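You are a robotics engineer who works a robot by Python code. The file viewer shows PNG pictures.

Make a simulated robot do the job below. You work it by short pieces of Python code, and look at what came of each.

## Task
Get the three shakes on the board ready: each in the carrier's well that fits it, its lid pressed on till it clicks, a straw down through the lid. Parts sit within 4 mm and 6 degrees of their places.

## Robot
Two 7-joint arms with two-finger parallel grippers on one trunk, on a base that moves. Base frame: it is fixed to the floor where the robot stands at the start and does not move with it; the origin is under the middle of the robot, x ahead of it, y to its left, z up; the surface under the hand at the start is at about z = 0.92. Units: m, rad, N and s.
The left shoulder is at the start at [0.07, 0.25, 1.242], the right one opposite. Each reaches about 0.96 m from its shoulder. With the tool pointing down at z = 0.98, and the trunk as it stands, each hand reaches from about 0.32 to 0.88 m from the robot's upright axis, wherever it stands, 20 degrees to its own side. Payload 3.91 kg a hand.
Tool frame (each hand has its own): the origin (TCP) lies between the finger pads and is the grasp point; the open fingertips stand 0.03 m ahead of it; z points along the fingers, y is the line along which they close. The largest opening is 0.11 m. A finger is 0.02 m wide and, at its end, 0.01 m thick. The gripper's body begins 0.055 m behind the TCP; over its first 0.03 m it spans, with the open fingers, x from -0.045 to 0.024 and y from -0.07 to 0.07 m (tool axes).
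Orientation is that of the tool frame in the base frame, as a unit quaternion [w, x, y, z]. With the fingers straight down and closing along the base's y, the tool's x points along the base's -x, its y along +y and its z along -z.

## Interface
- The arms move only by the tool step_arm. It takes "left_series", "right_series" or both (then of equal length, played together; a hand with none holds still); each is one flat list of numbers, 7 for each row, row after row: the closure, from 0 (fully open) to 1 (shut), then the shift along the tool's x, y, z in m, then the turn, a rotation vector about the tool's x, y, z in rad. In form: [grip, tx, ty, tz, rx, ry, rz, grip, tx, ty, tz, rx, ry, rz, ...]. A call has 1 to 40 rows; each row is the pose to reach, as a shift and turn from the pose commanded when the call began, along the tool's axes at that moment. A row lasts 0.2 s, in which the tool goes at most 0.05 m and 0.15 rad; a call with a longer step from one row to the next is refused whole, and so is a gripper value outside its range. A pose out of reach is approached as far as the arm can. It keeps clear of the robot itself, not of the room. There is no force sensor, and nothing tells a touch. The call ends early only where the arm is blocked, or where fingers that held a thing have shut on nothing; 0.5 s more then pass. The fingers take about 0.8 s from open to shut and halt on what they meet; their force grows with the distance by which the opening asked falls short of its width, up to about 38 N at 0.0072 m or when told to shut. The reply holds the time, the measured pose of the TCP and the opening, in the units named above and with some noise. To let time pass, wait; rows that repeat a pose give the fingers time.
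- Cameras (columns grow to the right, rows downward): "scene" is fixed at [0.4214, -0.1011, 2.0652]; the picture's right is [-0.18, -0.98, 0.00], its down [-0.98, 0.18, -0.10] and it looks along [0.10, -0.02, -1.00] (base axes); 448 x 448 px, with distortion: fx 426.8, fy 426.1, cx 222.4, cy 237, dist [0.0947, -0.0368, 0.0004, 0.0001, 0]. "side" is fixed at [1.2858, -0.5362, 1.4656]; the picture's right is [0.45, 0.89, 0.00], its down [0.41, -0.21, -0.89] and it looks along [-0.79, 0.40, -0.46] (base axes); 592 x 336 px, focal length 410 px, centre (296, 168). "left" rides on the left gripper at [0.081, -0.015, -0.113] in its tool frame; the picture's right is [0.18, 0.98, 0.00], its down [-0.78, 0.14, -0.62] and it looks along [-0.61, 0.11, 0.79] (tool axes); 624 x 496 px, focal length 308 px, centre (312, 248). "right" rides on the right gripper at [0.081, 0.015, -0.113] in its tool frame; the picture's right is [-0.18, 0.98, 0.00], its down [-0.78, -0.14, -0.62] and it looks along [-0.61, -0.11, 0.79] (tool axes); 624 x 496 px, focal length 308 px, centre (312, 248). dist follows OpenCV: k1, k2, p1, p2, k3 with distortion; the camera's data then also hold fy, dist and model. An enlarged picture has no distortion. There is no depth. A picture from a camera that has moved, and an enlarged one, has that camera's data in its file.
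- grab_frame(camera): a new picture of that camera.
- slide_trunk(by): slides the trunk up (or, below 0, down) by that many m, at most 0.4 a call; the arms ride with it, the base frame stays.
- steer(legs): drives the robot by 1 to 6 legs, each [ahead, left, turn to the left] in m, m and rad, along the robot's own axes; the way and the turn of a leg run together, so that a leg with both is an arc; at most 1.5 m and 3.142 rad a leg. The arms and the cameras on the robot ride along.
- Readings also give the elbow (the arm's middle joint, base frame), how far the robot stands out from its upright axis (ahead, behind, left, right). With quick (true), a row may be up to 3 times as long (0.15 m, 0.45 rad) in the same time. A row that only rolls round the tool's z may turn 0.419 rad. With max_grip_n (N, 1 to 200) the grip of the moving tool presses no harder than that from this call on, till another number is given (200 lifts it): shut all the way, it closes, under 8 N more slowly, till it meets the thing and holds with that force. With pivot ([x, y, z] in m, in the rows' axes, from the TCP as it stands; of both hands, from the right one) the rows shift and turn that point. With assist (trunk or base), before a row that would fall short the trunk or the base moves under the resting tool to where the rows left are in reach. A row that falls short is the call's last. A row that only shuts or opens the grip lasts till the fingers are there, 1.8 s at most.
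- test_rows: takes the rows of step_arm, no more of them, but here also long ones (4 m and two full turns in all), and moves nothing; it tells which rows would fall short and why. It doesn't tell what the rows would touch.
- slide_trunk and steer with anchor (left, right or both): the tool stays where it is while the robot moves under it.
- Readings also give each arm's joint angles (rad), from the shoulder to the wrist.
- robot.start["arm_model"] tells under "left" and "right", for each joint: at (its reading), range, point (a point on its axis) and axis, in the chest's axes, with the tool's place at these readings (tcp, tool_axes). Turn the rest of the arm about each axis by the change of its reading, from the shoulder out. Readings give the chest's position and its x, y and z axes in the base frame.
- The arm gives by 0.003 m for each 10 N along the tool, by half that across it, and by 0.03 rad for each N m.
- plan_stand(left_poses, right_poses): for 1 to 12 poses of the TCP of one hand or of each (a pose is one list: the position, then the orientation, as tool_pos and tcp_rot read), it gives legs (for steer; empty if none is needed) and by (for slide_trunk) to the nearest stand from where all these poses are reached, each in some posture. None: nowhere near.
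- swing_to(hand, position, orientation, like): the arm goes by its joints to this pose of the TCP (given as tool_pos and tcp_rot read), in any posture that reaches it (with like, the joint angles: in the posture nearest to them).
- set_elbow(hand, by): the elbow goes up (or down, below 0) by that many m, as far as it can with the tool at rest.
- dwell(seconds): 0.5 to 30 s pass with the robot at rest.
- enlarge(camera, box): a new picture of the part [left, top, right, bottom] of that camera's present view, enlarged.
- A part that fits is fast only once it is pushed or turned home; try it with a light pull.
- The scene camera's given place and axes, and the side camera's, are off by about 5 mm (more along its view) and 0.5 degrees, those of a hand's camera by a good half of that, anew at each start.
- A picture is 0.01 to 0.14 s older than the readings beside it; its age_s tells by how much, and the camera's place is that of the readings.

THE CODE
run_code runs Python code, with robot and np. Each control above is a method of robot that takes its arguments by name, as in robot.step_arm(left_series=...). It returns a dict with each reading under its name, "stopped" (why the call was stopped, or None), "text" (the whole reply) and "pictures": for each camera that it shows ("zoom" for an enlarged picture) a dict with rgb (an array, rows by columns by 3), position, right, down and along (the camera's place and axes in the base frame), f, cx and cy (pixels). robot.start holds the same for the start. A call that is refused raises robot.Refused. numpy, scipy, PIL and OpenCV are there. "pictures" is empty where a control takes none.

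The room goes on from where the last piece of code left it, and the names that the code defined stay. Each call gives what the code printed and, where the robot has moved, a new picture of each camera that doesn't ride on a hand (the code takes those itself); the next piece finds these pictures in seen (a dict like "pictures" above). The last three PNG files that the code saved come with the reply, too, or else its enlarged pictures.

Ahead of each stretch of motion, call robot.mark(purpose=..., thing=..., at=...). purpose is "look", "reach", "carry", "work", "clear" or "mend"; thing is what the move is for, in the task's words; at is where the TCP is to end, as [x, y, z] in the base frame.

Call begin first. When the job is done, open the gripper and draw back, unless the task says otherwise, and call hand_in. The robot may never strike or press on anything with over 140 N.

Request:
begin()

```text
The code runs in /workdir/runs/start0.
clock: 0.0
left_tool_pos: [0.5409, 0.203, 1.1772]
left_tcp_rot: [-0.001, -0.001, 1.0, 0.0]
left_gripper_width: 0.1098
left_joint angles: [1.517, 0.747, -1.155, 1.887, -1.491, 1.941, -1.997]
left_elbow: [0.3746, 0.5106, 1.2331]
right_tool_pos: [0.4441, -0.2337, 1.237]
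right_tcp_rot: [-0.001, 0.0, 1.0, 0.0]
right_gripper_width: 0.11
right_joint angles: [1.627, 0.888, -1.068, 2.115, -1.237, 2.011, -1.831]
right_elbow: [0.3346, -0.5446, 1.2667]
trunk travel left (down, up): [-0.677, 0.263]
robot x, y, heading: [-0.0001, -0.0001, 0.0]
stands out: [0.593, 0.29, 0.589, 0.629]
chest position: [0.0053, -0.0007, 1.2422]
chest axes: [[1.0, 0.0, -0.0038], [0.0, 1.0, 0.0002], [0.0038, -0.0002, 1.0]]
at 0 s; pictures: scene, side
```

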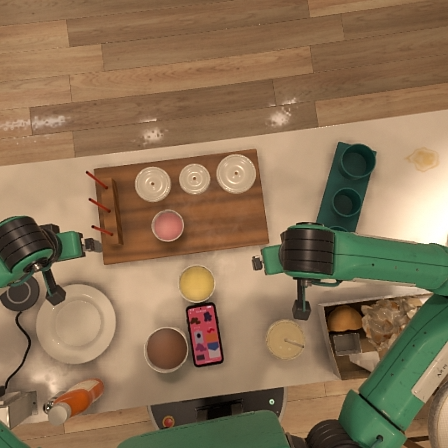

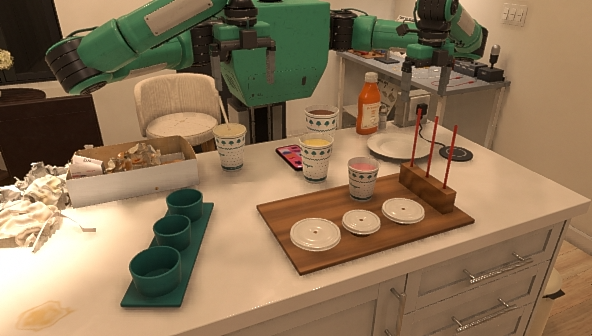

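```python
from PIL import Image
import cv2, json
print(robot.start.keys())
print(robot.start['text'])
print(robot.start['arm_model'])
def save(p,name):
    Image.fromarray(p['rgb']).save(name)
r=robot.enlarge(camera='scene',box=[70,130,290,350]); Zs1=r['pictures']['zoom']; save(Zs1,'a.png'); print({k:v for k,v in Zs1.items() if k!='rgb'},Zs1['rgb'].shape)
r=robot.enlarge(camera='side',box=[200,80,490,290]); Zd1=r['pictures']['zoom']; save(Zd1,'b.png'); print({k:v for k,v in Zd1.items() if k!='rgb'},Zd1['rgb'].shape)
r=robot.enlarge(camera='side',box=[100,170,240,320]); Zd2=r['pictures']['zoom']; save(Zd2,'c.png')
```

```text
dict_keys(['stopped', 'text', 'clock', 'left_tool_pos', 'left_tcp_rot', 'left_gripper_width', 'left_joint angles', 'left_elbow', 'right_tool_pos', 'right_tcp_rot', 'right_gripper_width', 'right_joint angles', 'right_elbow', 'trunk travel left (down, up)', 'robot x, y, heading', 'stands out', 'chest position', 'chest axes', 'pictures', 'arm_model'])
clock: 0.0
left_tool_pos: [0.5409, 0.203, 1.1772]
left_tcp_rot: [-0.001, -0.001, 1.0, 0.0]
left_gripper_width: 0.1098
left_joint angles: [1.517, 0.747, -1.155, 1.887, -1.491, 1.941, -1.997]
left_elbow: [0.3746, 0.5106, 1.2331]
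right_tool_pos: [0.4441, -0.2337, 1.237]
right_tcp_rot: [-0.001, 0.0, 1.0, 0.0]
right_gripper_width: 0.11
right_joint angles: [1.627, 0.888, -1.068, 2.115, -1.237, 2.011, -1.831]
right_elbow: [0.3346, -0.5446, 1.2667]
trunk travel left (down, up): [-0.677, 0.263]
robot x, y, heading: [-0.0001, -0.0001, 0.0]
stands out: [0.593, 0.29, 0.589, 0.629]
chest position: [0.0053, -0.0007, 1.2422]
chest axes: [[1.0, 0.0, -0.0038], [0.0, 1.0, 0.0002], [0.0038, -0.0002, 1.0]]
{'left': {'at': [1.51687, 0.74752, -1.15558, 1.88653, -1.49069, 1.9415, -1.99596], 'range': [[-1.15192, 2.96706], [-0.40143, 2.56563], [-2.56563, 2.56563], [0.03491, 2.51327], [-2.86234, 2.86234], [-2.00713, 2.00713], [-3.00197, 3.00197]], 'point': [[0.0653, 0.1746, 0.0006], [0.0653, 0.2502, 0.0005], [0.1532, 0.3318, -0.0039], [0.3711, 0.5087, -0.0068], [0.4343, 0.417, 0.038], [0.5305, 0.2034, 0.1298], [0.5309, 0.2034, 0.0748]], 'axis': [[0.0, -1.0, 0.0002], [0.0502, 0.0002, 0.9987], [-0.7324, -0.6799, 0.0369], [0.228, -0.296, -0.9276], [-0.3824, 0.8489, -0.3649], [0.9108, 0.4128, 0.0058], [-0.0064, 0.0002, 1.0]], 'slides': [False, False, False, False, False, False, False], 'tcp': [0.5317, 0.2034, -0.0602], 'tool_axes': [[-1.0, -0.0003, -0.0064], [-0.0003, 1.0, -0.0002], [0.0064, -0.0002, -1.0]]}, 'right': {'at': [1.62595, 0.88785, -1.06779, 2.11534, -1.23744, 2.00992, -1.83033], 'range': [[-1.15192, 2.96706], [-0.40143, 2.56563], [-2.56563, 2.56563], [0.03491, 2.51327], [-2.86234, 2.86234], [-2.00713, 2.00713], [-3.00197, 3.00197]], 'point': [[0.0653, -0.1742, 0.0006], [0.0653, -0.2498, 0.0006], [0.1409, -0.3429, 0.0051], [0.3303, -0.549, 0.026], [0.375, -0.4529, 0.0825], [0.4328, -0.2328, 0.1898], [0.4332, -0.2328, 0.1348]], 'axis': [[0.0, -1.0, 0.0002], [0.0589, -0.0002, -0.9983], [0.63, -0.7757, 0.0373], [-0.4248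, -0.3041, 0.8527], [0.2296, 0.8749, 0.4264], [-0.9665, 0.2567, -0.0063], [0.0065, -0.0003, -1.0]], 'slides': [False, False, False, False, False, False, False], 'tcp': [0.434, -0.2329, -0.0002], 'tool_axes': [[-1.0, 0.0, -0.0065], [0.0, 1.0, -0.0003], [0.0065, -0.0003, -1.0]]}}
{'position': array([ 0.4214, -0.1011,  2.0652]), 'right': array([-0.1804, -0.9836,  0.    ]), 'down': array([-0.9788,  0.1795, -0.0985]), 'along': array([ 0.0969, -0.0178, -0.9951]), 'f': 874.0, 'cx': 309.2, 'cy': 217.9, 'age_s': 0.069} (448, 448, 3)
{'position': array([ 1.2858, -0.5362,  1.4656]), 'right': array([0.4493, 0.8934, 0.    ]), 'down': array([ 0.4087, -0.2056, -0.8892]), 'along': array([-0.7944,  0.3996, -0.4575]), 'f': 655.9, 'cx': 217.6, 'cy': 140.8, 'age_s': 0.1} (336, 592, 3)
at 0 s; pictures: a.png, b.png, c.png
```

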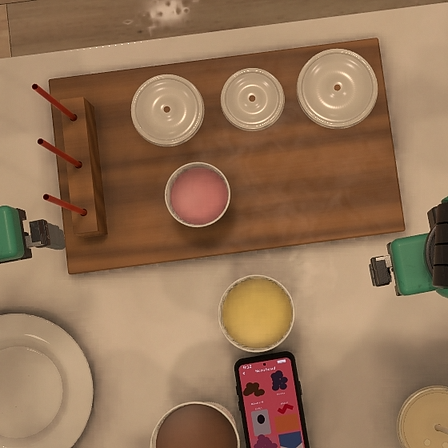

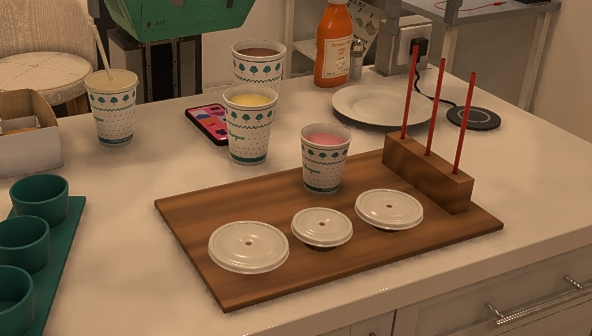

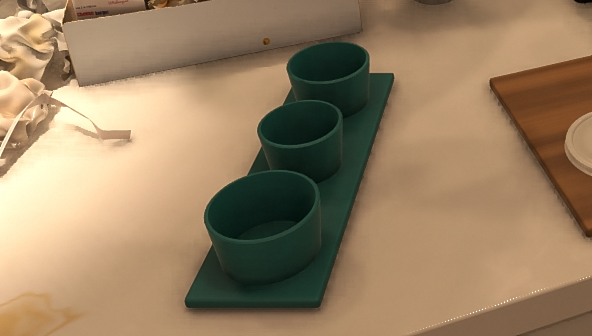

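```python
def zoom(cam,box,name=None):
    r=robot.enlarge(camera=cam,box=[int(b) for b in box]); p=r['pictures']['zoom']
    if name: save(p,name)
    return p
Z1=zoom('side',[200,85,390,192],'a.png')
Z2=zoom('scene',[130,250,320,400],'b.png')
Z3=zoom('scene',[300,130,410,260],'c.png')
for Z in (Z1,Z2,Z3): print(Z['f'],Z['cx'],Z['cy'],Z['rgb'].shape)
```

```text
1277.2 299.1 259.9 (336, 592, 3)
1011.2 217.7 17.7 (448, 448, 3)
1479.6 -229.3 368.4 (448, 448, 3)
at 0 s; pictures: a.png, b.png, c.png
```

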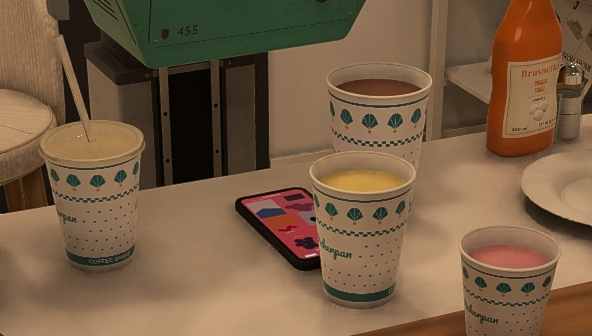

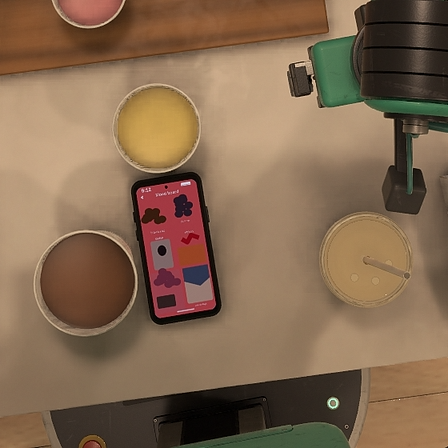

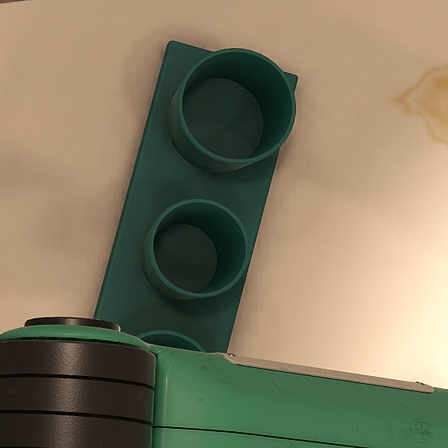

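```python
L0=robot.grab_frame(camera='left')['pictures']['left']; save(L0,'a.png')
R0=robot.grab_frame(camera='right')['pictures']['right']; save(R0,'b.png')
for Z in (L0,R0): print({k:v for k,v in Z.items() if k!='rgb'})
```

```text
{'position': array([0.4605, 0.1875, 1.2892]), 'right': array([-1.772e-01,  9.841e-01, -3.000e-04]), 'down': array([0.7756, 0.1398, 0.6156]), 'along': array([ 0.6058,  0.1089, -0.7882]), 'f': 307.7, 'cx': 312.0, 'cy': 248.0, 'age_s': 0.015}
{'position': array([ 0.3624, -0.219 ,  1.3528]), 'right': array([ 0.1777,  0.9841, -0.0011]), 'down': array([ 0.7765, -0.1395,  0.6145]), 'along': array([ 0.6046, -0.11  , -0.789 ]), 'f': 307.7, 'cx': 312.0, 'cy': 248.0, 'age_s': 0.018}
at 0 s; pictures: a.png, b.png
```

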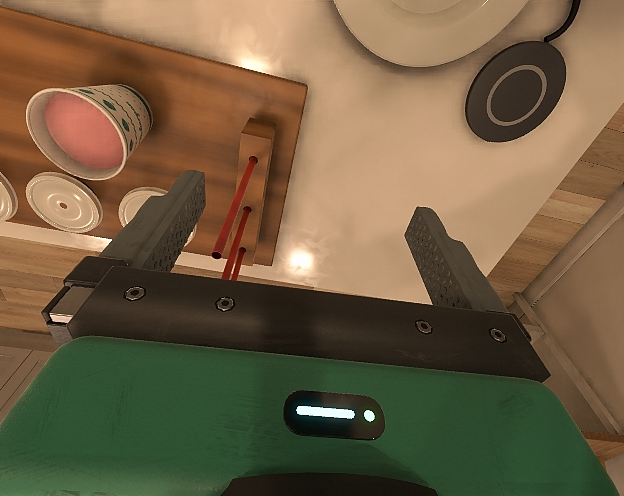

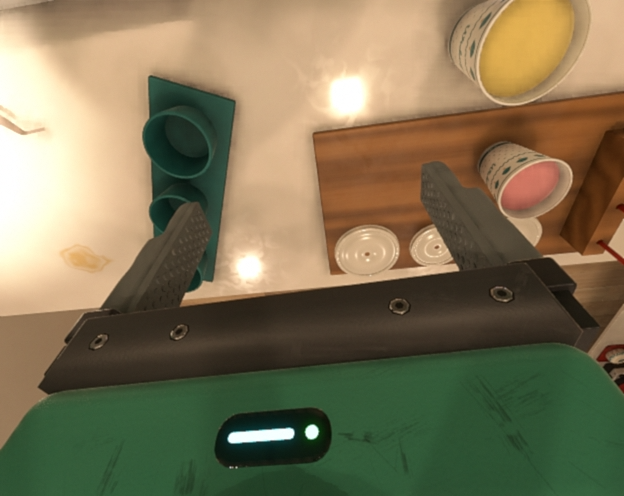

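```python
from scipy.spatial.transform import Rotation as Rot
from scipy.optimize import least_squares
from scipy.ndimage import map_coordinates, gaussian_filter
def camR(c):
    M=np.array([c['right'],c['down'],c['along']],float)
    U,S,Vt=np.linalg.svd(M); return U@Vt
def proj(c,P):
    P=np.atleast_2d(P); q=(P-np.array(c['position']))@camR(c).T
    return np.stack([c['cx']+c['f']*q[:,0]/q[:,2], c['cy']+c['f']*q[:,1]/q[:,2]],1)
def ray(c,uv):
    d=camR(c).T@np.array([(uv[0]-c['cx'])/c['f'],(uv[1]-c['cy'])/c['f'],1]); return np.array(c['position'],float),d/np.linalg.norm(d)
def onz(c,uv,z):
    o,d=ray(c,uv); return o+d*(z-o[2])/d[2]
def tri(obs):
    A=np.zeros((3,3));b=np.zeros(3)
    for c,uv in obs:
        o,d=ray(c,uv); M=np.eye(3)-np.outer(d,d); A+=M;b+=M@o
    P=np.linalg.solve(A,b)
    res=[np.linalg.norm(np.cross(P-ray(c,uv)[0],ray(c,uv)[1])) for c,uv in obs]
    return P,np.array(res)
np.set_printoptions(precision=4,suppress=True,linewidth=160)
for n,a,b in [('lidL',(337,88),(249,243)),('lidS',(252,98),(322,223)),('lidM',(167,108),(389,206)),('pink',(197,194),(326,135)),('yel',(256,312),(250,96)),('s1',(35,87),(473,73)),('s2',(40,141),(443,58)),('s3',(46,197),(416,45)),('bc',(378,38),(225,308)),('bc',(404,231),(154,200)),('bc',(49,79),(503,226))]:
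    print(n,*tri([(Zs1,a),(Zd1,b)]))
S={}
S['lidL']=zoom('scene',[199,136,274,211],'a.png')
S['lidSM']=zoom('scene',[132,140,214,222],'b.png')
D={}
D['lids']=zoom('side',[283,180,433,265],'c.png')
```

```text
lidL [ 0.6869 -0.1878  0.9617] [0.0017 0.0017]
lidS [ 0.6931 -0.0782  0.9629] [0.0021 0.0021]
lidM [0.6997 0.0312 0.9622] [0.0024 0.0024]
pink [0.5744 0.0059 1.0233] [0.002 0.002]
yel [ 0.423  -0.0402  1.0374] [0.0021 0.0021]
s1 [0.702  0.1453 1.1431] [0.0023 0.0023]
s2 [0.6425 0.1484 1.1445] [0.0023 0.0023]
s3 [0.5822 0.1516 1.1447] [0.0017 0.0017]
bc [ 0.7513 -0.256   0.9313] [0.0013 0.0013]
bc [ 0.4917 -0.2418  0.9317] [0.0024 0.0024]
bc [0.7745 0.1825 0.9279] [0.0033 0.0033]
at 0 s; pictures: a.png, b.png, c.png
```

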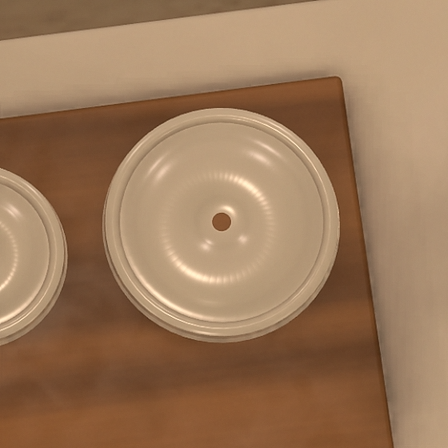

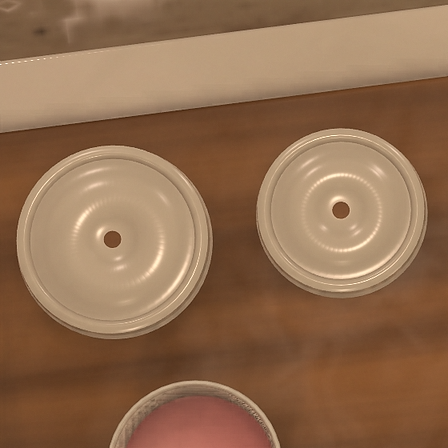

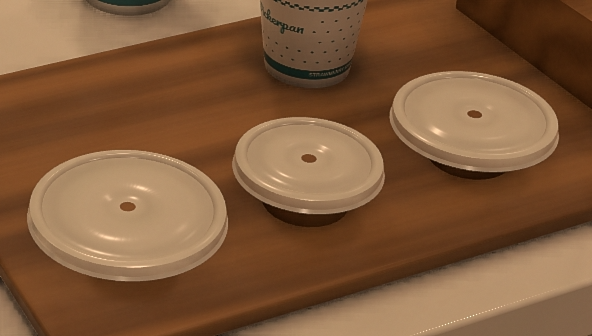

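```python
for i in range(5):
    r=robot.grab_frame(camera='right'); p=r['pictures']['right']
    print(list(r.keys()) if i==0 else '', r.get('right_tool_pos'), r.get('right_tcp_rot'), p['position'],p['along'],p['right'])
print(r['text'])
D['cups']=zoom('side',[270,95,430,205],'a.png')
D['straws']=zoom('side',[370,100,500,220],'b.png')
D['wells']=zoom('side',[100,180,240,312],'c.png')
```

```text
['stopped', 'text', 'taken', 'pictures'] None None [ 0.3624 -0.219   1.3528] [ 0.6046 -0.11   -0.789 ] [ 0.1777  0.9841 -0.0011]
 None None [ 0.3624 -0.219   1.3528] [ 0.6046 -0.11   -0.789 ] [ 0.1777  0.9841 -0.0011]
 None None [ 0.3624 -0.219   1.3528] [ 0.6046 -0.11   -0.789 ] [ 0.1777  0.9841 -0.0011]
 None None [ 0.3624 -0.219   1.3528] [ 0.6046 -0.11   -0.789 ] [ 0.1777  0.9841 -0.0011]
 None None [ 0.3624 -0.219   1.3528] [ 0.6046 -0.11   -0.789 ] [ 0.1777  0.9841 -0.0011]
taken
at 0 s; pictures: a.png, b.png, c.png
```

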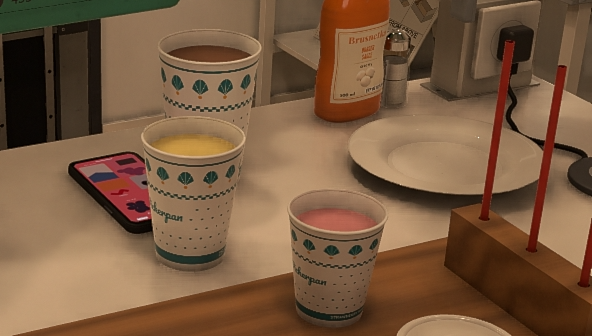

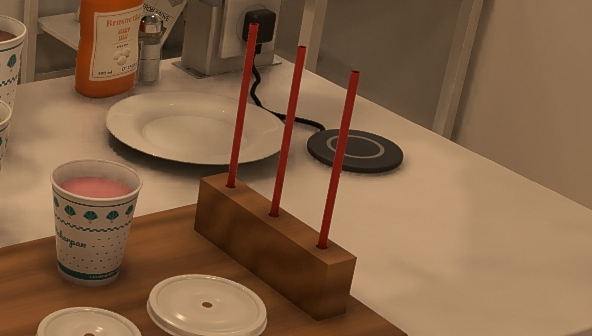

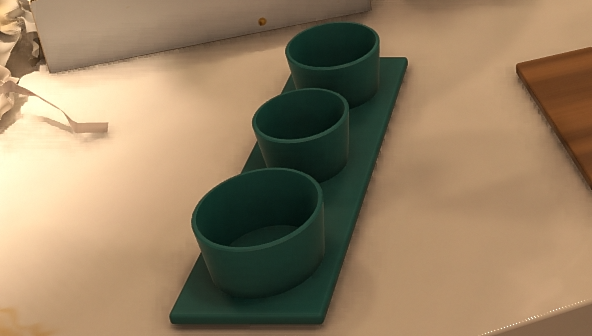

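```python
BASE={}
def base_cam(name):
    return robot.grab_frame(camera=name)['pictures'][name]
def distort_proj(c,P):
    P=np.atleast_2d(P); q=(P-np.array(c['position']))@camR(c).T
    x=q[:,0]/q[:,2]; y=q[:,1]/q[:,2]
    if 'dist' in c:
        k1,k2,p1,p2,k3=c['dist']; r2=x*x+y*y; g=1+k1*r2+k2*r2*r2
        x,y=x*g+2*p1*x*y+p2*(r2+2*x*x), y*g+p1*(r2+2*y*y)+2*p2*x*y
    return np.stack([c['cx']+c['f']*x,c['cy']+c.get('fy',c['f'])*y],1)
def zoom_at(cam,P,rad,name=None,minfrac=1/6):
    c=base_cam(cam); H,W=c['rgb'].shape[:2]
    uv=distort_proj(c,P)[0]; d=(np.array(P)-c['position'])@camR(c)[2]
    hh=max(rad*c['f']/d, H*minfrac/2); hw=hh*W/H
    l,t=uv[0]-hw,uv[1]-hh
    l=min(max(l,0),W-2*hw); t=min(max(t,0),H-2*hh)
    p=zoom(cam,[max(0,round(l)),max(0,round(t)),min(W,round(l+2*hw)),min(H,round(t+2*hh))],name); p['cam']=cam
    return p
def circ(C,r,n=90,a0=0,a1=2*np.pi):
    a=np.linspace(a0,a1,n,endpoint=False); return np.array(C)+r*np.stack([np.cos(a),np.sin(a),0*a],1)
def overlay(c,curves=(),pts=(),s=2,gain=1.0):
    im=cv2.resize(np.clip(c['rgb']*gain,0,255).astype(np.uint8),None,fx=s,fy=s,interpolation=cv2.INTER_CUBIC)
    for P in curves:
        for u,v in proj(c,P):
            if abs(u)<5000 and abs(v)<5000: cv2.circle(im,(int(round((u+.5)*s-.5)),int(round((v+.5)*s-.5))),1,(0,0,255),-1)
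    for U in pts:
        for u,v in np.atleast_2d(U): cv2.circle(im,(int(round((u+.5)*s-.5)),int(round((v+.5)*s-.5))),1,(255,0,255),-1)
    return im
def montage(ims,name,cols=2):
    H=max(i.shape[0] for i in ims);W=max(i.shape[1] for i in ims);rows=-(-len(ims)//cols)
    M=np.zeros((H*rows,W*cols,3),np.uint8)
    for k,i in enumerate(ims): M[(k//cols)*H:(k//cols)*H+i.shape[0],(k%cols)*W:(k%cols)*W+i.shape[1]]=i
    Image.fromarray(M).save(name)
print('choc',*tri([(Z2,(85,283)),(D['cups'],(210,48))]))
print('wL',*tri([(Z3,(237,105)),(D['wells'],(258,210))]))
print('wS',*tri([(Z3,(201,249)),(D['wells'],(301,115))]))
print('wM',*tri([(R0,(177,146)),(D['wells'],(333,46))]))
print('lidL',*tri([(R0,(367,254)),(D['lids'],(127,207)),(S['lidL'],(221.5,221.5))]))
print('lidS',*tri([(R0,(439,247)),(D['lids'],(309,158)),(S['lidSM'],(341,210)),(L0,(63,205))]))
G={}
G['R_wM']=zoom_at('right',[0.55,-0.42,0.97],0.07)
G['R_lidL']=zoom_at('right',[0.687,-0.188,0.96],0.06)
G['R_pink']=zoom_at('right',[0.574,0.006,0.99],0.07)
G['R_yel']=zoom_at('right',[0.423,-0.04,1.0],0.08)
montage([G[k]['rgb'] for k in G],'a.png')
```

```text
choc [0.2868 0.0535 1.061 ] [0.0014 0.0014]
wL [ 0.6592 -0.502   0.9793] [0.0013 0.0013]
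wS [ 0.5569 -0.4517  0.98  ] [0.0006 0.0006]
wM [ 0.4634 -0.4049  0.9807] [0. 0.]
lidL [ 0.6882 -0.1883  0.9623] [0.0015 0.0029 0.0016]
lidS [ 0.6948 -0.0763  0.9635] [0.0031 0.0049 0.0011 0.0041]
at 0 s; pictures: a.png
```

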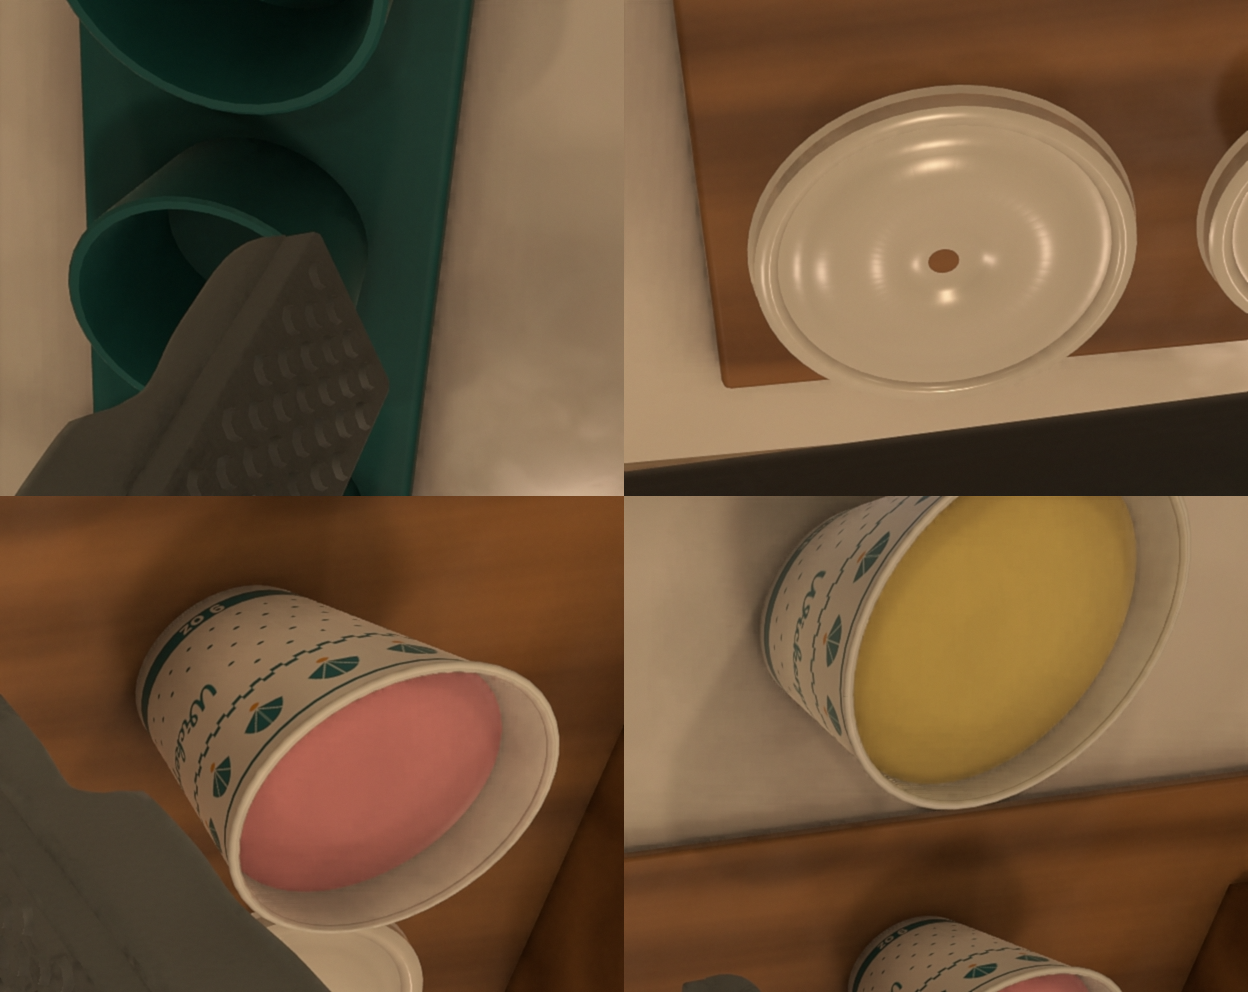

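```python
def gray(c,sig=1.0): return gaussian_filter(c['rgb'].astype(float).mean(2),sig)
def curve_normals(uv):
    t=np.roll(uv,-1,0)-np.roll(uv,1,0); n=np.stack([t[:,1],-t[:,0]],1); n/=np.linalg.norm(n,axis=1)[:,None]
    if np.mean(np.sum(n*(uv-uv.mean(0)),1))<0: n=-n
    return n
def circ_res(c,C,r,U,m=0.0,nrm=None):
    # pixel distance of points U from the projected circle (+ tube radius m)
    P=circ([0,0,0],r,360)
    if nrm is not None: P=Rot.from_rotvec([nrm[0],nrm[1],0]).apply(P)
    P=P+C
    uv=proj(c,P); n=curve_normals(uv)
    if m: uv=uv+n*(m*c['f']/((P-c['position'])@camR(c)[2]))[:,None]
    k=np.argmin(((U[:,None]-uv[None])**2).sum(2),1)
    return np.sum((U-uv[k])*n[k],1)
def find_edge(c,C,r,pol,search=25,log=True,chan=None,N=120,ws=(4,3,2)):
    g=c['rgb'].astype(float); g=g.mean(2) if chan is None else g[:,:,chan]
    g=gaussian_filter(np.log(g+15)*60 if log else g,1.0)
    gy,gx=np.gradient(g); H,W=g.shape
    C=np.array(C,float); uv=proj(c,circ(C,r,N)); n=curve_normals(uv); m=uv.mean(0)
    best=(-1e9,)
    for s in np.arange(0.94,1.061,0.01):
        b=m+(uv-m)*s
        dx,dy=np.meshgrid(np.arange(-search,search+1),np.arange(-search,search+1))
        X=np.rint(b[None,:,0]+dx.ravel()[:,None]).astype(int);Y=np.rint(b[None,:,1]+dy.ravel()[:,None]).astype(int)
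        ok=(X>=0)&(X<W)&(Y>=0)&(Y<H);X=X.clip(0,W-1);Y=Y.clip(0,H-1)
        sc=(np.clip(pol*(gx[Y,X]*n[:,0]+gy[Y,X]*n[:,1]),-1,4)*ok).sum(1)
        k=sc.argmax()
        if sc[k]>best[0]: best=(sc[k],b+[dx.ravel()[k],dy.ravel()[k]])
    uv=best[1]
    for w in ws:
        n=curve_normals(uv); ts=np.arange(-w,w+.01,.25)
        X=uv[:,0,None]+n[:,0,None]*ts;Y=uv[:,1,None]+n[:,1,None]*ts
        d=pol*(map_coordinates(gx,[Y,X],order=3,cval=0)*n[:,0,None]+map_coordinates(gy,[Y,X],order=3,cval=0)*n[:,1,None])
        k=d.argmax(1); ok=(k>0)&(k<len(ts)-1)&(d.max(1)>1.0)&(uv[:,0]>4)&(uv[:,0]<W-5)&(uv[:,1]>4)&(uv[:,1]<H-5)
        U=(uv+n*ts[k][:,None])[ok]
        f=least_squares(lambda x:circ_res(c,np.array([x[0],x[1],C[2]]),x[2],U),[C[0],C[1],r],loss='soft_l1',f_scale=0.7,x_scale=0.001)
        uv=proj(c,circ([f.x[0],f.x[1],C[2]],f.x[2],N))
    U=U[np.abs(f.fun)<1.5]
    return U,f.x
OBJ={'pink':[0.5744,0.0059,1.0233,0.039],'yel':[0.423,-0.0402,1.0374,0.044],'choc':[0.2868,0.0535,1.061,0.0505],
     'wL':[0.6592,-0.502,0.98,0.041],'wS':[0.5569,-0.4517,0.98,0.034],'wM':[0.4634,-0.4049,0.98,0.037]}
OBS=[]
ims=[]
for k,cams in [('pink',['scene','side','right','left']),('yel',['scene','side','right']),('choc',['scene','side']),('wL',['scene','side']),('wS',['scene','side','right']),('wM',['side','right'])]:
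    for cam in cams:
        o=OBJ[k]; c=zoom_at(cam,o[:3],o[3]*1.6)
        U,x=find_edge(c,o[:3],o[3],1 if k[0]=='w' else -1,search=30)
        print(k,cam,len(U),x)
        OBS.append(dict(k=k,c=c,U=U,kind='circ'))
        ims.append(cv2.resize(overlay(c,pts=[U],s=1,gain=1.6),None,fx=.75,fy=.75,interpolation=cv2.INTER_AREA))
montage(ims[:9],'a.png',3);montage(ims[9:],'b.png',3)
```

```text
pink scene 120 [0.5751 0.0073 0.0394]
pink side 101 [0.5739 0.0033 0.0376]
pink right 110 [0.5773 0.0096 0.04  ]
pink left 116 [0.5831 0.0055 0.039 ]
yel scene 120 [ 0.4227 -0.0383  0.0449]
yel side 119 [ 0.4199 -0.0406  0.0454]
yel right 59 [ 0.4223 -0.0375  0.0462]
choc scene 118 [0.2874 0.0544 0.0505]
choc side 116 [0.2802 0.0548 0.0511]
wL scene 120 [ 0.6592 -0.5002  0.0413]
wL side 112 [ 0.6551 -0.5027  0.0413]
wS scene 120 [ 0.5586 -0.4499  0.0343]
wS side 118 [ 0.5541 -0.4521  0.0343]
wS right 64 [ 0.5614 -0.453   0.0346]
wM side 118 [ 0.4584 -0.4043  0.0378]
wM right 120 [ 0.4651 -0.4055  0.0381]
at 0 s; pictures: a.png, b.png
```

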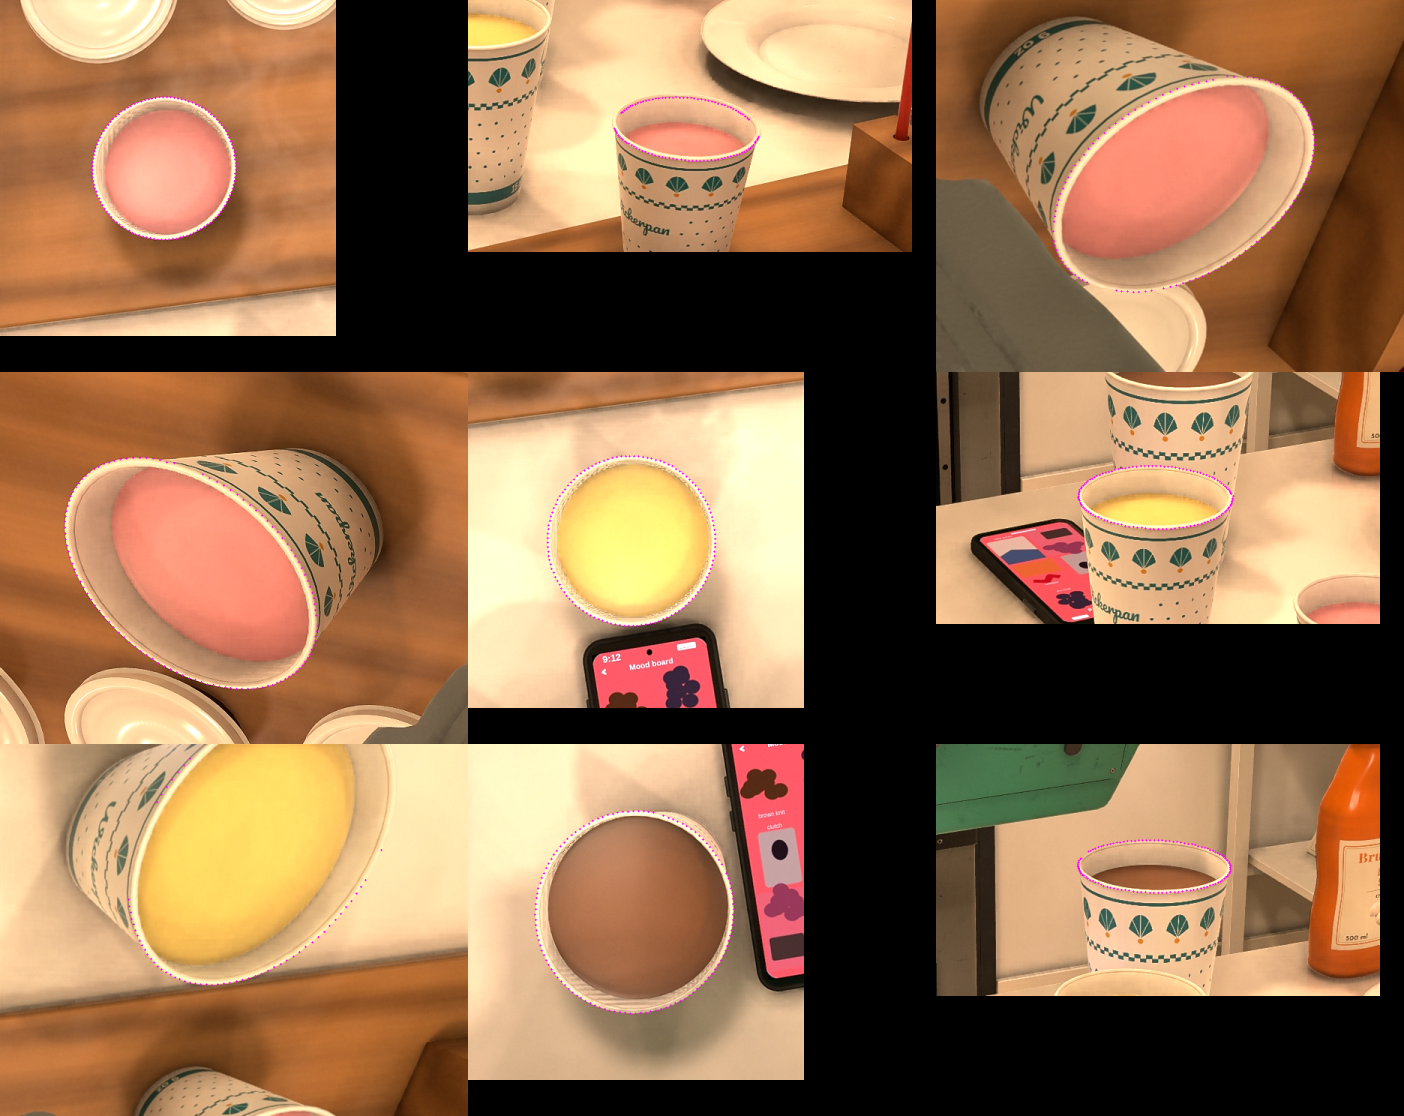

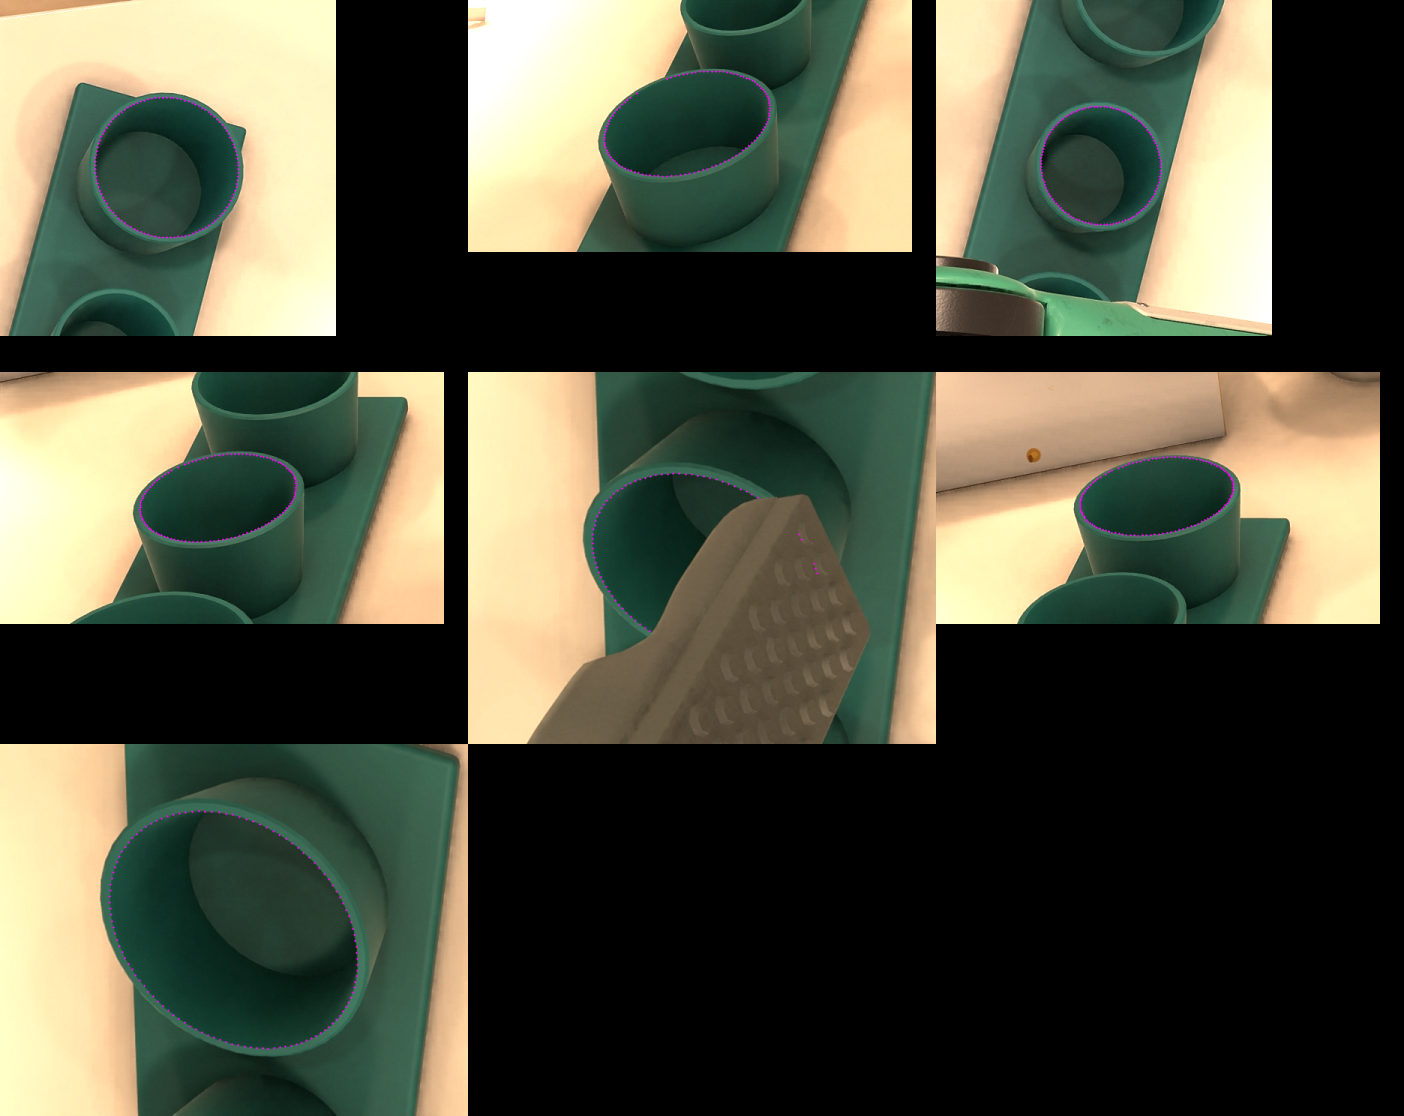

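```python
OBS=[o for o in OBS if not (o['k']=='pink' and o['c']['cam']=='side')]
OBJ.update({'hL':[0.6882,-0.1883,0.9623],'hS':[0.6948,-0.0763,0.9635],'hM':[0.6997,0.0312,0.9622],'s1':[0.702,0.1453,1.1431],'s2':[0.6425,0.1484,1.1445],'s3':[0.5822,0.1516,1.1447]})
def hole_center(c,P,win=45,frac=0.5):
    u,v=proj(c,P)[0]; g=c['rgb'][:,:,2].astype(float)+c['rgb'][:,:,1]
    u0,v0=max(0,int(u)-win),max(0,int(v)-win); w=gaussian_filter(g[v0:int(v)+win,u0:int(u)+win],0.7)
    bg=np.median(w); lo=w.min(); m=(w<lo+(bg-lo)*frac).astype(np.uint8)
    n,lab,st,cen=cv2.connectedComponentsWithStats(m)
    cand=[i for i in range(1,n) if st[i,0]>0 and st[i,1]>0 and st[i,0]+st[i,2]<m.shape[1] and st[i,1]+st[i,3]<m.shape[0]]
    i=max(cand,key=lambda i:st[i,4]); return cen[i]+[u0,v0],st[i]
ims=[]
def crop(c,uv,h=40,s=4,pts=(),gain=1.3):
    im=overlay(c,pts=pts,s=s,gain=gain); im=np.pad(im,((h*s,h*s),(h*s,h*s),(0,0)))
    u,v=int(uv[0]),int(uv[1]); return im[v*s:(v+2*h)*s,u*s:(u+2*h)*s]
for k,cams in [('hL',['scene','side','right']),('hS',['scene','side','right','left']),('hM',['scene','side'])]:
    for cam in cams:
        c=zoom_at(cam,OBJ[k],0.02); uv,st=hole_center(c,OBJ[k]); d=(OBJ[k]-c['position'])@camR(c)[2]
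        print(k,cam,uv,st[2]*d/c['f'])
        OBS.append(dict(k=k,c=c,U=uv,kind='pt')); ims.append(crop(c,uv,pts=[uv]))
montage(ims,'a.png',3)
ims=[];SC={}
for k,cams in [('s1',['scene','side']),('s2',['scene','side']),('s3',['scene','side','left'])]:
    for cam in cams:
        c=zoom_at(cam,OBJ[k],0.01); uv=proj(c,OBJ[k])[0]; SC[k,cam]=(c,uv); print(k,cam,uv.astype(int)-40)
        ims.append(crop(c,uv) if cam!='left' else crop(c,uv,160,1))
montage(ims,'b.png',4)
```

```text
hL scene [221.0959 221.4834] 0.008369087456715227
hL side [288.6444 169.3889] 0.008263265779731856
hL right [319.1836 251.5383] 0.008457910147410697
hS scene [223.3258 223.4607] 0.00835014184994783
hS side [282.1822 173.9831] 0.008284495045454194
hS right [311.3016 246.2596] 0.008301471537920721
hS left [321.1058 273.306 ] 0.009053157921513889
hM scene [217.5876 225.1423] 0.008339604963442536
hM side [288.2915 166.8693] 0.008280187400030049
s1 scene [182 184]
s1 side [257 130]
s2 scene [183 185]
s2 side [255 128]
s3 scene [182 184]
s3 side [257 127]
s3 left [270 209]
at 0 s; pictures: a.png, b.png
```

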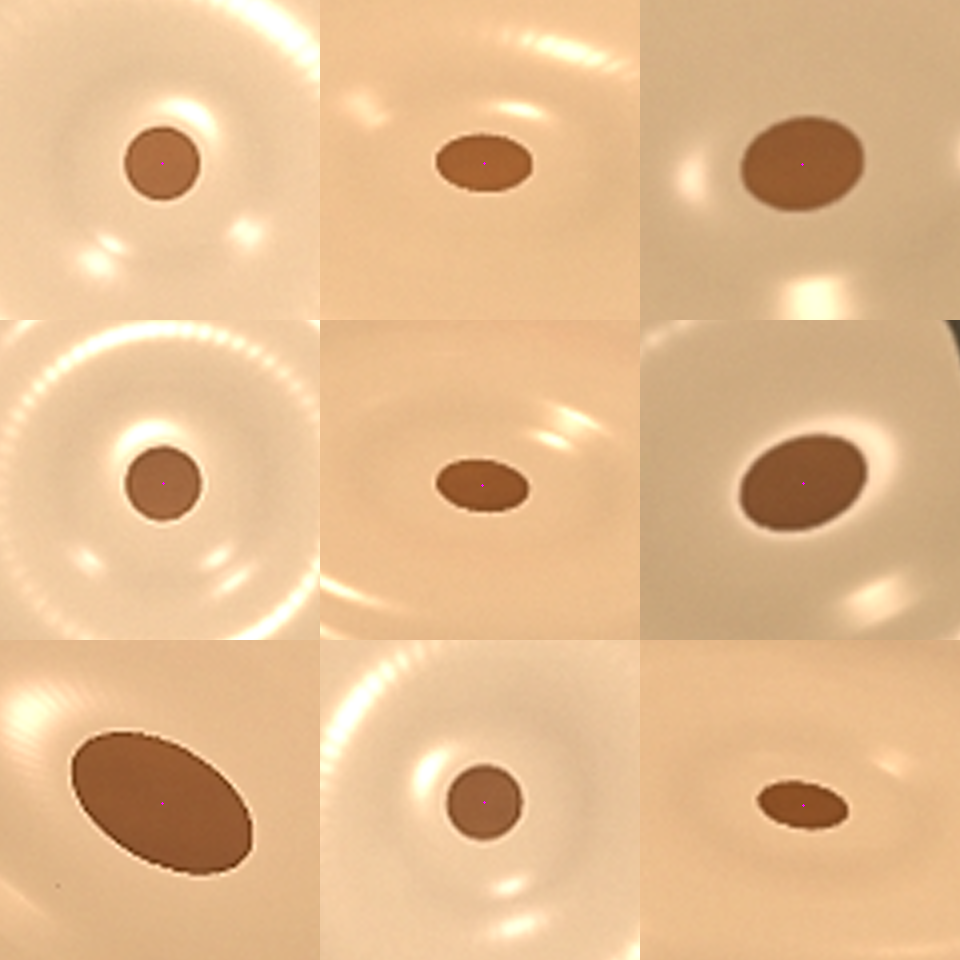

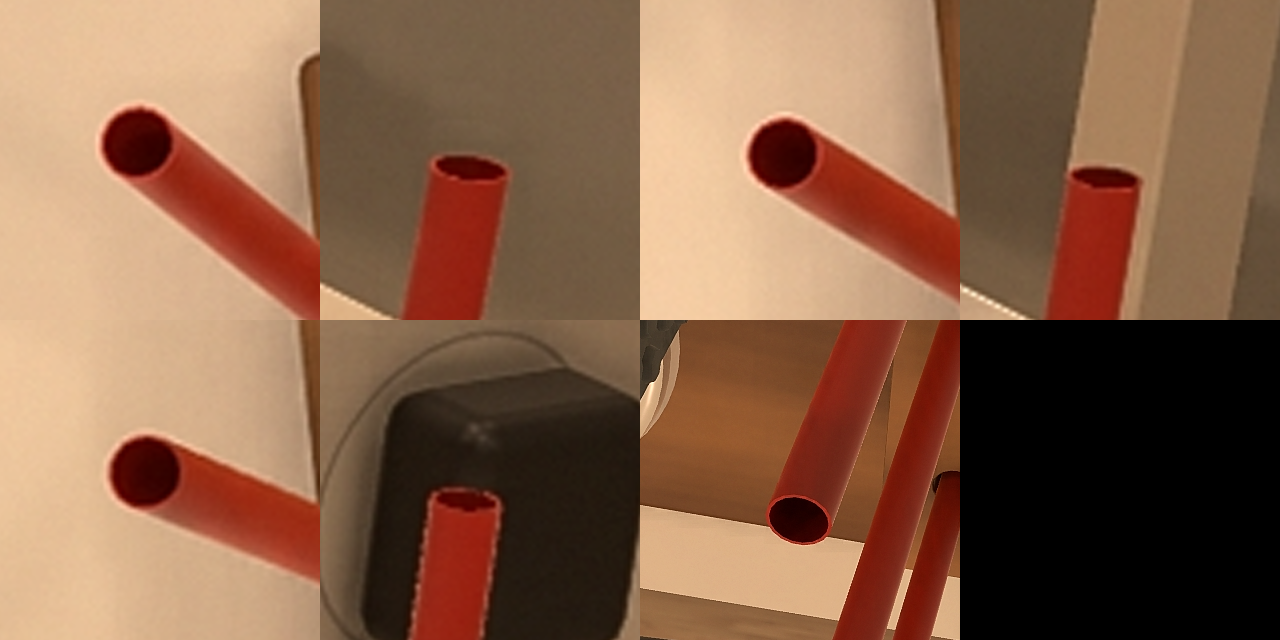

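```python
for (k,cam),(x,y),s,h in [(('s1','scene'),(138.5,142),4,40),(('s1','side'),(470-320,168),4,40),(('s2','scene'),(783-640,153),4,40),(('s2','side'),(1105-960,178),4,40),(('s3','scene'),(145,471-320),4,40),(('s3','side'),(465-320,500-320),4,40),(('s3','left'),(800-640,519.5-320),1,160)]:
    c,uv=SC[k,cam]; U=uv.astype(int)-h+(np.array([x,y])+.5)/s-.5
    OBS.append(dict(k=k,c=c,U=U,kind='pt'))
def q2R(q): return Rot.from_quat([q[1],q[2],q[3],q[0]]).as_matrix()
st=robot.start
pR=np.array(st['right_tool_pos']);RR=q2R(st['right_tcp_rot']);pL=np.array(st['left_tool_pos']);RL=q2R(st['left_tcp_rot'])
ims=[];FT={}
for cam in ['right','side']:
  for sy in (-1,1):
    P=pR+RR@np.array([0,sy*0.055,0.02]); c=zoom_at(cam,P,0.02); FT[cam,sy]=c
    box=np.array([[x,sy*0.055,z] for x in (-.01,.01) for z in np.linspace(-.03,.03,13)]+[[x,sy*0.055,.03] for x in np.linspace(-.01,.01,9)])
    ims.append(overlay(c,curves=[pR+box@RR.T],s=1,gain=1.6))
montage(ims,'a.png',2)
```

```text
at 0 s; pictures: a.png
```

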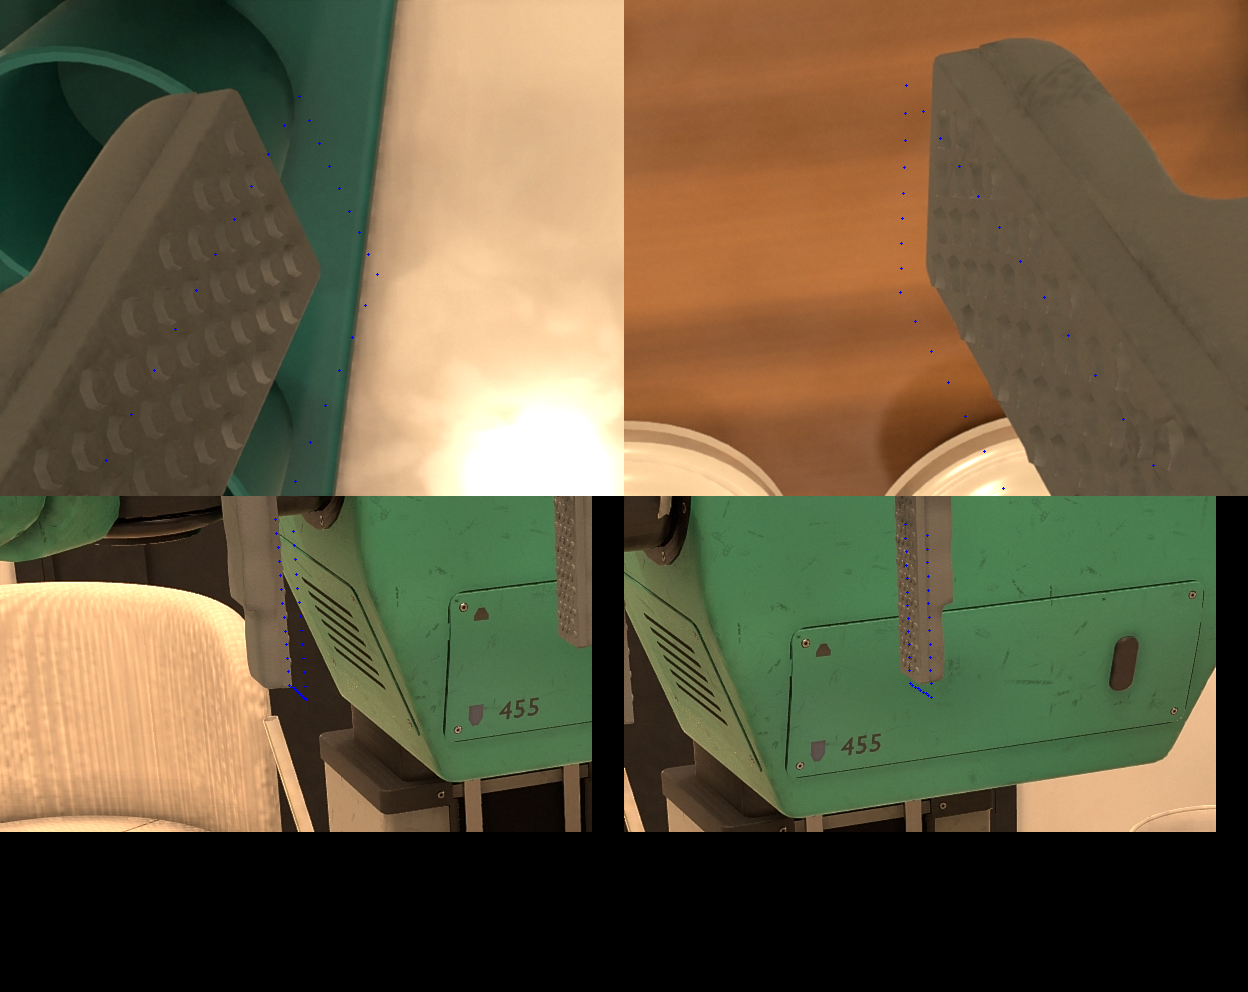

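```python
CAMS=['scene','side','right','left']
COR={k:np.zeros(6) for k in CAMS}
def cc(c,x=None):
    x=COR[c['cam']] if x is None else x
    R=camR(c); d=dict(c); d['position']=np.array(c['position'])+R.T@x[:3]
    R2=Rot.from_rotvec(x[3:]).as_matrix()@R; d['right'],d['down'],d['along']=R2; return d
FING=[(FT['right',-1],(1,-1),(236,88)),(FT['right',-1],(-1,-1),(322,270)),(FT['right',1],(1,1),(310,56)),(FT['right',1],(-1,1),(302,275))]
for o in OBS: o['stop']=0
FP=np.array([0.01,0.055,0.03]); STOPC={}
def BA(verbose=True):
    keys=sorted({o['k'] for o in OBS}); stops=sorted({o['stop'] for o in OBS if o['c']['cam']=='right'})
    x0=np.concatenate([COR[c] for c in CAMS]+[FP]+[STOPC.get(s,np.zeros(6)) for s in stops]+[OBJ[k] for k in keys])
    def unpack(x):
        co={c:x[6*i:6*i+6] for i,c in enumerate(CAMS)}; fp=x[24:27]; i=27; sc={}
        for s in stops: sc[s]=x[i:i+6]; i+=6
        ob={}
        for k in keys: n=len(OBJ[k]); ob[k]=x[i:i+n]; i+=n
        return co,fp,sc,ob
    cache={}
    def ores(j,o,cor,p):
        key=(j,cor.tobytes(),p.tobytes())
        if key in cache: return cache[key]
        c=cc(o['c'],cor); sg=max(0.5,c['f']/1800)
        if o['kind']=='pt': r=(proj(c,p[:3])[0]-o['U'])/sg
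        else:
            U=o['U'][::3]; m=0.0013 if o['k'][0] in 'pyc' else 0
            r=circ_res(c,p[:3],p[3]-m,U,m)/sg/3
        cache[key]=r; return r
    def f(x,rep=False):
        co,fp,sc,ob=unpack(x); R=[]
        for c in CAMS:
            R.append(co[c]/(np.array([.004,.004,.007,.007,.007,.007]) if c in('scene','side') else np.array([.0025,.0025,.004,.004,.004,.004])))
        R.append((fp-[0.01,0.055,0.03])/[.001,.0007,.002])
        for s in stops: R.append(sc[s]/np.array([.0003]*3+[.001]*3))
        for c,(sx,sy),uv in FING:
            r=(proj(cc(c,co['right']),pR+RR@(fp*[sx,sy,1]))[0]-uv); R.append(r/4)
            if rep: print('fing',r)
        for a,b in [('wL','wS'),('wS','wM'),('hL','hS'),('hS','hM'),('s1','s2'),('s2','s3')]: R.append([(ob[a][2]-ob[b][2])/0.0002])
        for j,o in enumerate(OBS):
            cam=o['c']['cam']; r=ores(j,o,co[cam]+(sc[o['stop']] if cam=='right' else 0),ob[o['k']]); R.append(r)
            if rep and np.linalg.norm(r)>2.0: print(o['k'],cam,o['stop'],round(np.linalg.norm(r),2))
        return np.concatenate(R)
    s=least_squares(f,x0,x_scale=0.001,diff_step=None,loss='soft_l1',f_scale=2,max_nfev=25)
    co,fp,sc,ob=unpack(s.x); sd=unpack(np.sqrt(np.diag(np.linalg.inv(s.jac.T@s.jac))))
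    COR.update(co); FP[:]=fp; OBJ.update(ob); STOPC.update(sc)
    if verbose:
        f(s.x,True)
        for c in CAMS: print(c,co[c]*1000,sd[0][c]*1000)
        print('fp',fp,sd[1])
        for s_ in stops: print('stop',s_,np.round(sc[s_]*1000,2))
        for k in keys: print(k,ob[k],np.round(sd[3][k]*1000,1))
import time;t=time.time();BA();print(time.time()-t)
```

```text
fing [ 0.3604 -1.1173]
fing [0.9555 1.0531]
fing [-0.1639  0.9442]
fing [-0.3885 -0.8178]
pink right 0 2.42
pink left 0 2.54
scene [ 0.5254 -1.4866  6.1265 -4.1901 -0.7519  1.3182] [2.7576 2.8457 3.665  2.8137 2.6421 2.3806]
side [ 5.0694  1.601  -2.9283  2.0846  0.9638  3.3269] [2.5984 2.7276 4.1142 2.1223 2.5085 2.5177]
right [ 2.4558  0.0358  7.8126  4.5881  4.7555 -1.1222] [0.4647 1.0565 1.8772 2.5476 2.4372 1.9502]
left [-0.0222 -0.4693 -2.9758 -1.9369 -0.1162 -2.5177] [1.7688 1.3473 2.1791 2.9141 2.6356 2.9756]
fp [0.0098 0.0557 0.0285] [0.0002 0.0007 0.0017]
stop 0 [-0.01 -0.   -0.01  0.23  0.35 -0.06]
choc [0.2942 0.0505 1.0624 0.0501] [1.4 1.5 2.6 0.3]
hL [ 0.6938 -0.1887  0.9612] [1.9 0.9 2.6]
hM [0.7049 0.0309 0.9612] [2.  1.5 2.6]
hS [ 0.6994 -0.0789  0.9612] [1.9 1.1 2.6]
pink [0.5803 0.0044 1.0238 0.0391] [1.5 1.2 2.4 0.2]
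s1 [0.7082 0.1439 1.1427] [2.1 1.8 2.2]
s2 [0.6482 0.147  1.1427] [1.9 1.7 2.2]
s3 [0.5881 0.1501 1.1426] [1.7 1.7 2.2]
wL [ 0.6649 -0.5007  0.9805  0.0411] [1.8 1.6 2.5 0.3]
wM [ 0.4696 -0.4032  0.9805  0.0377] [1.3 1.2 2.6 0.2]
wS [ 0.5646 -0.4507  0.9805  0.0342] [1.5 1.4 2.5 0.2]
yel [ 0.4287 -0.0414  1.0371  0.0449] [1.2 1.  2.5 0.3]
1.7717986106872559
at 0 s; pictures: none, as the robot has not moved
```

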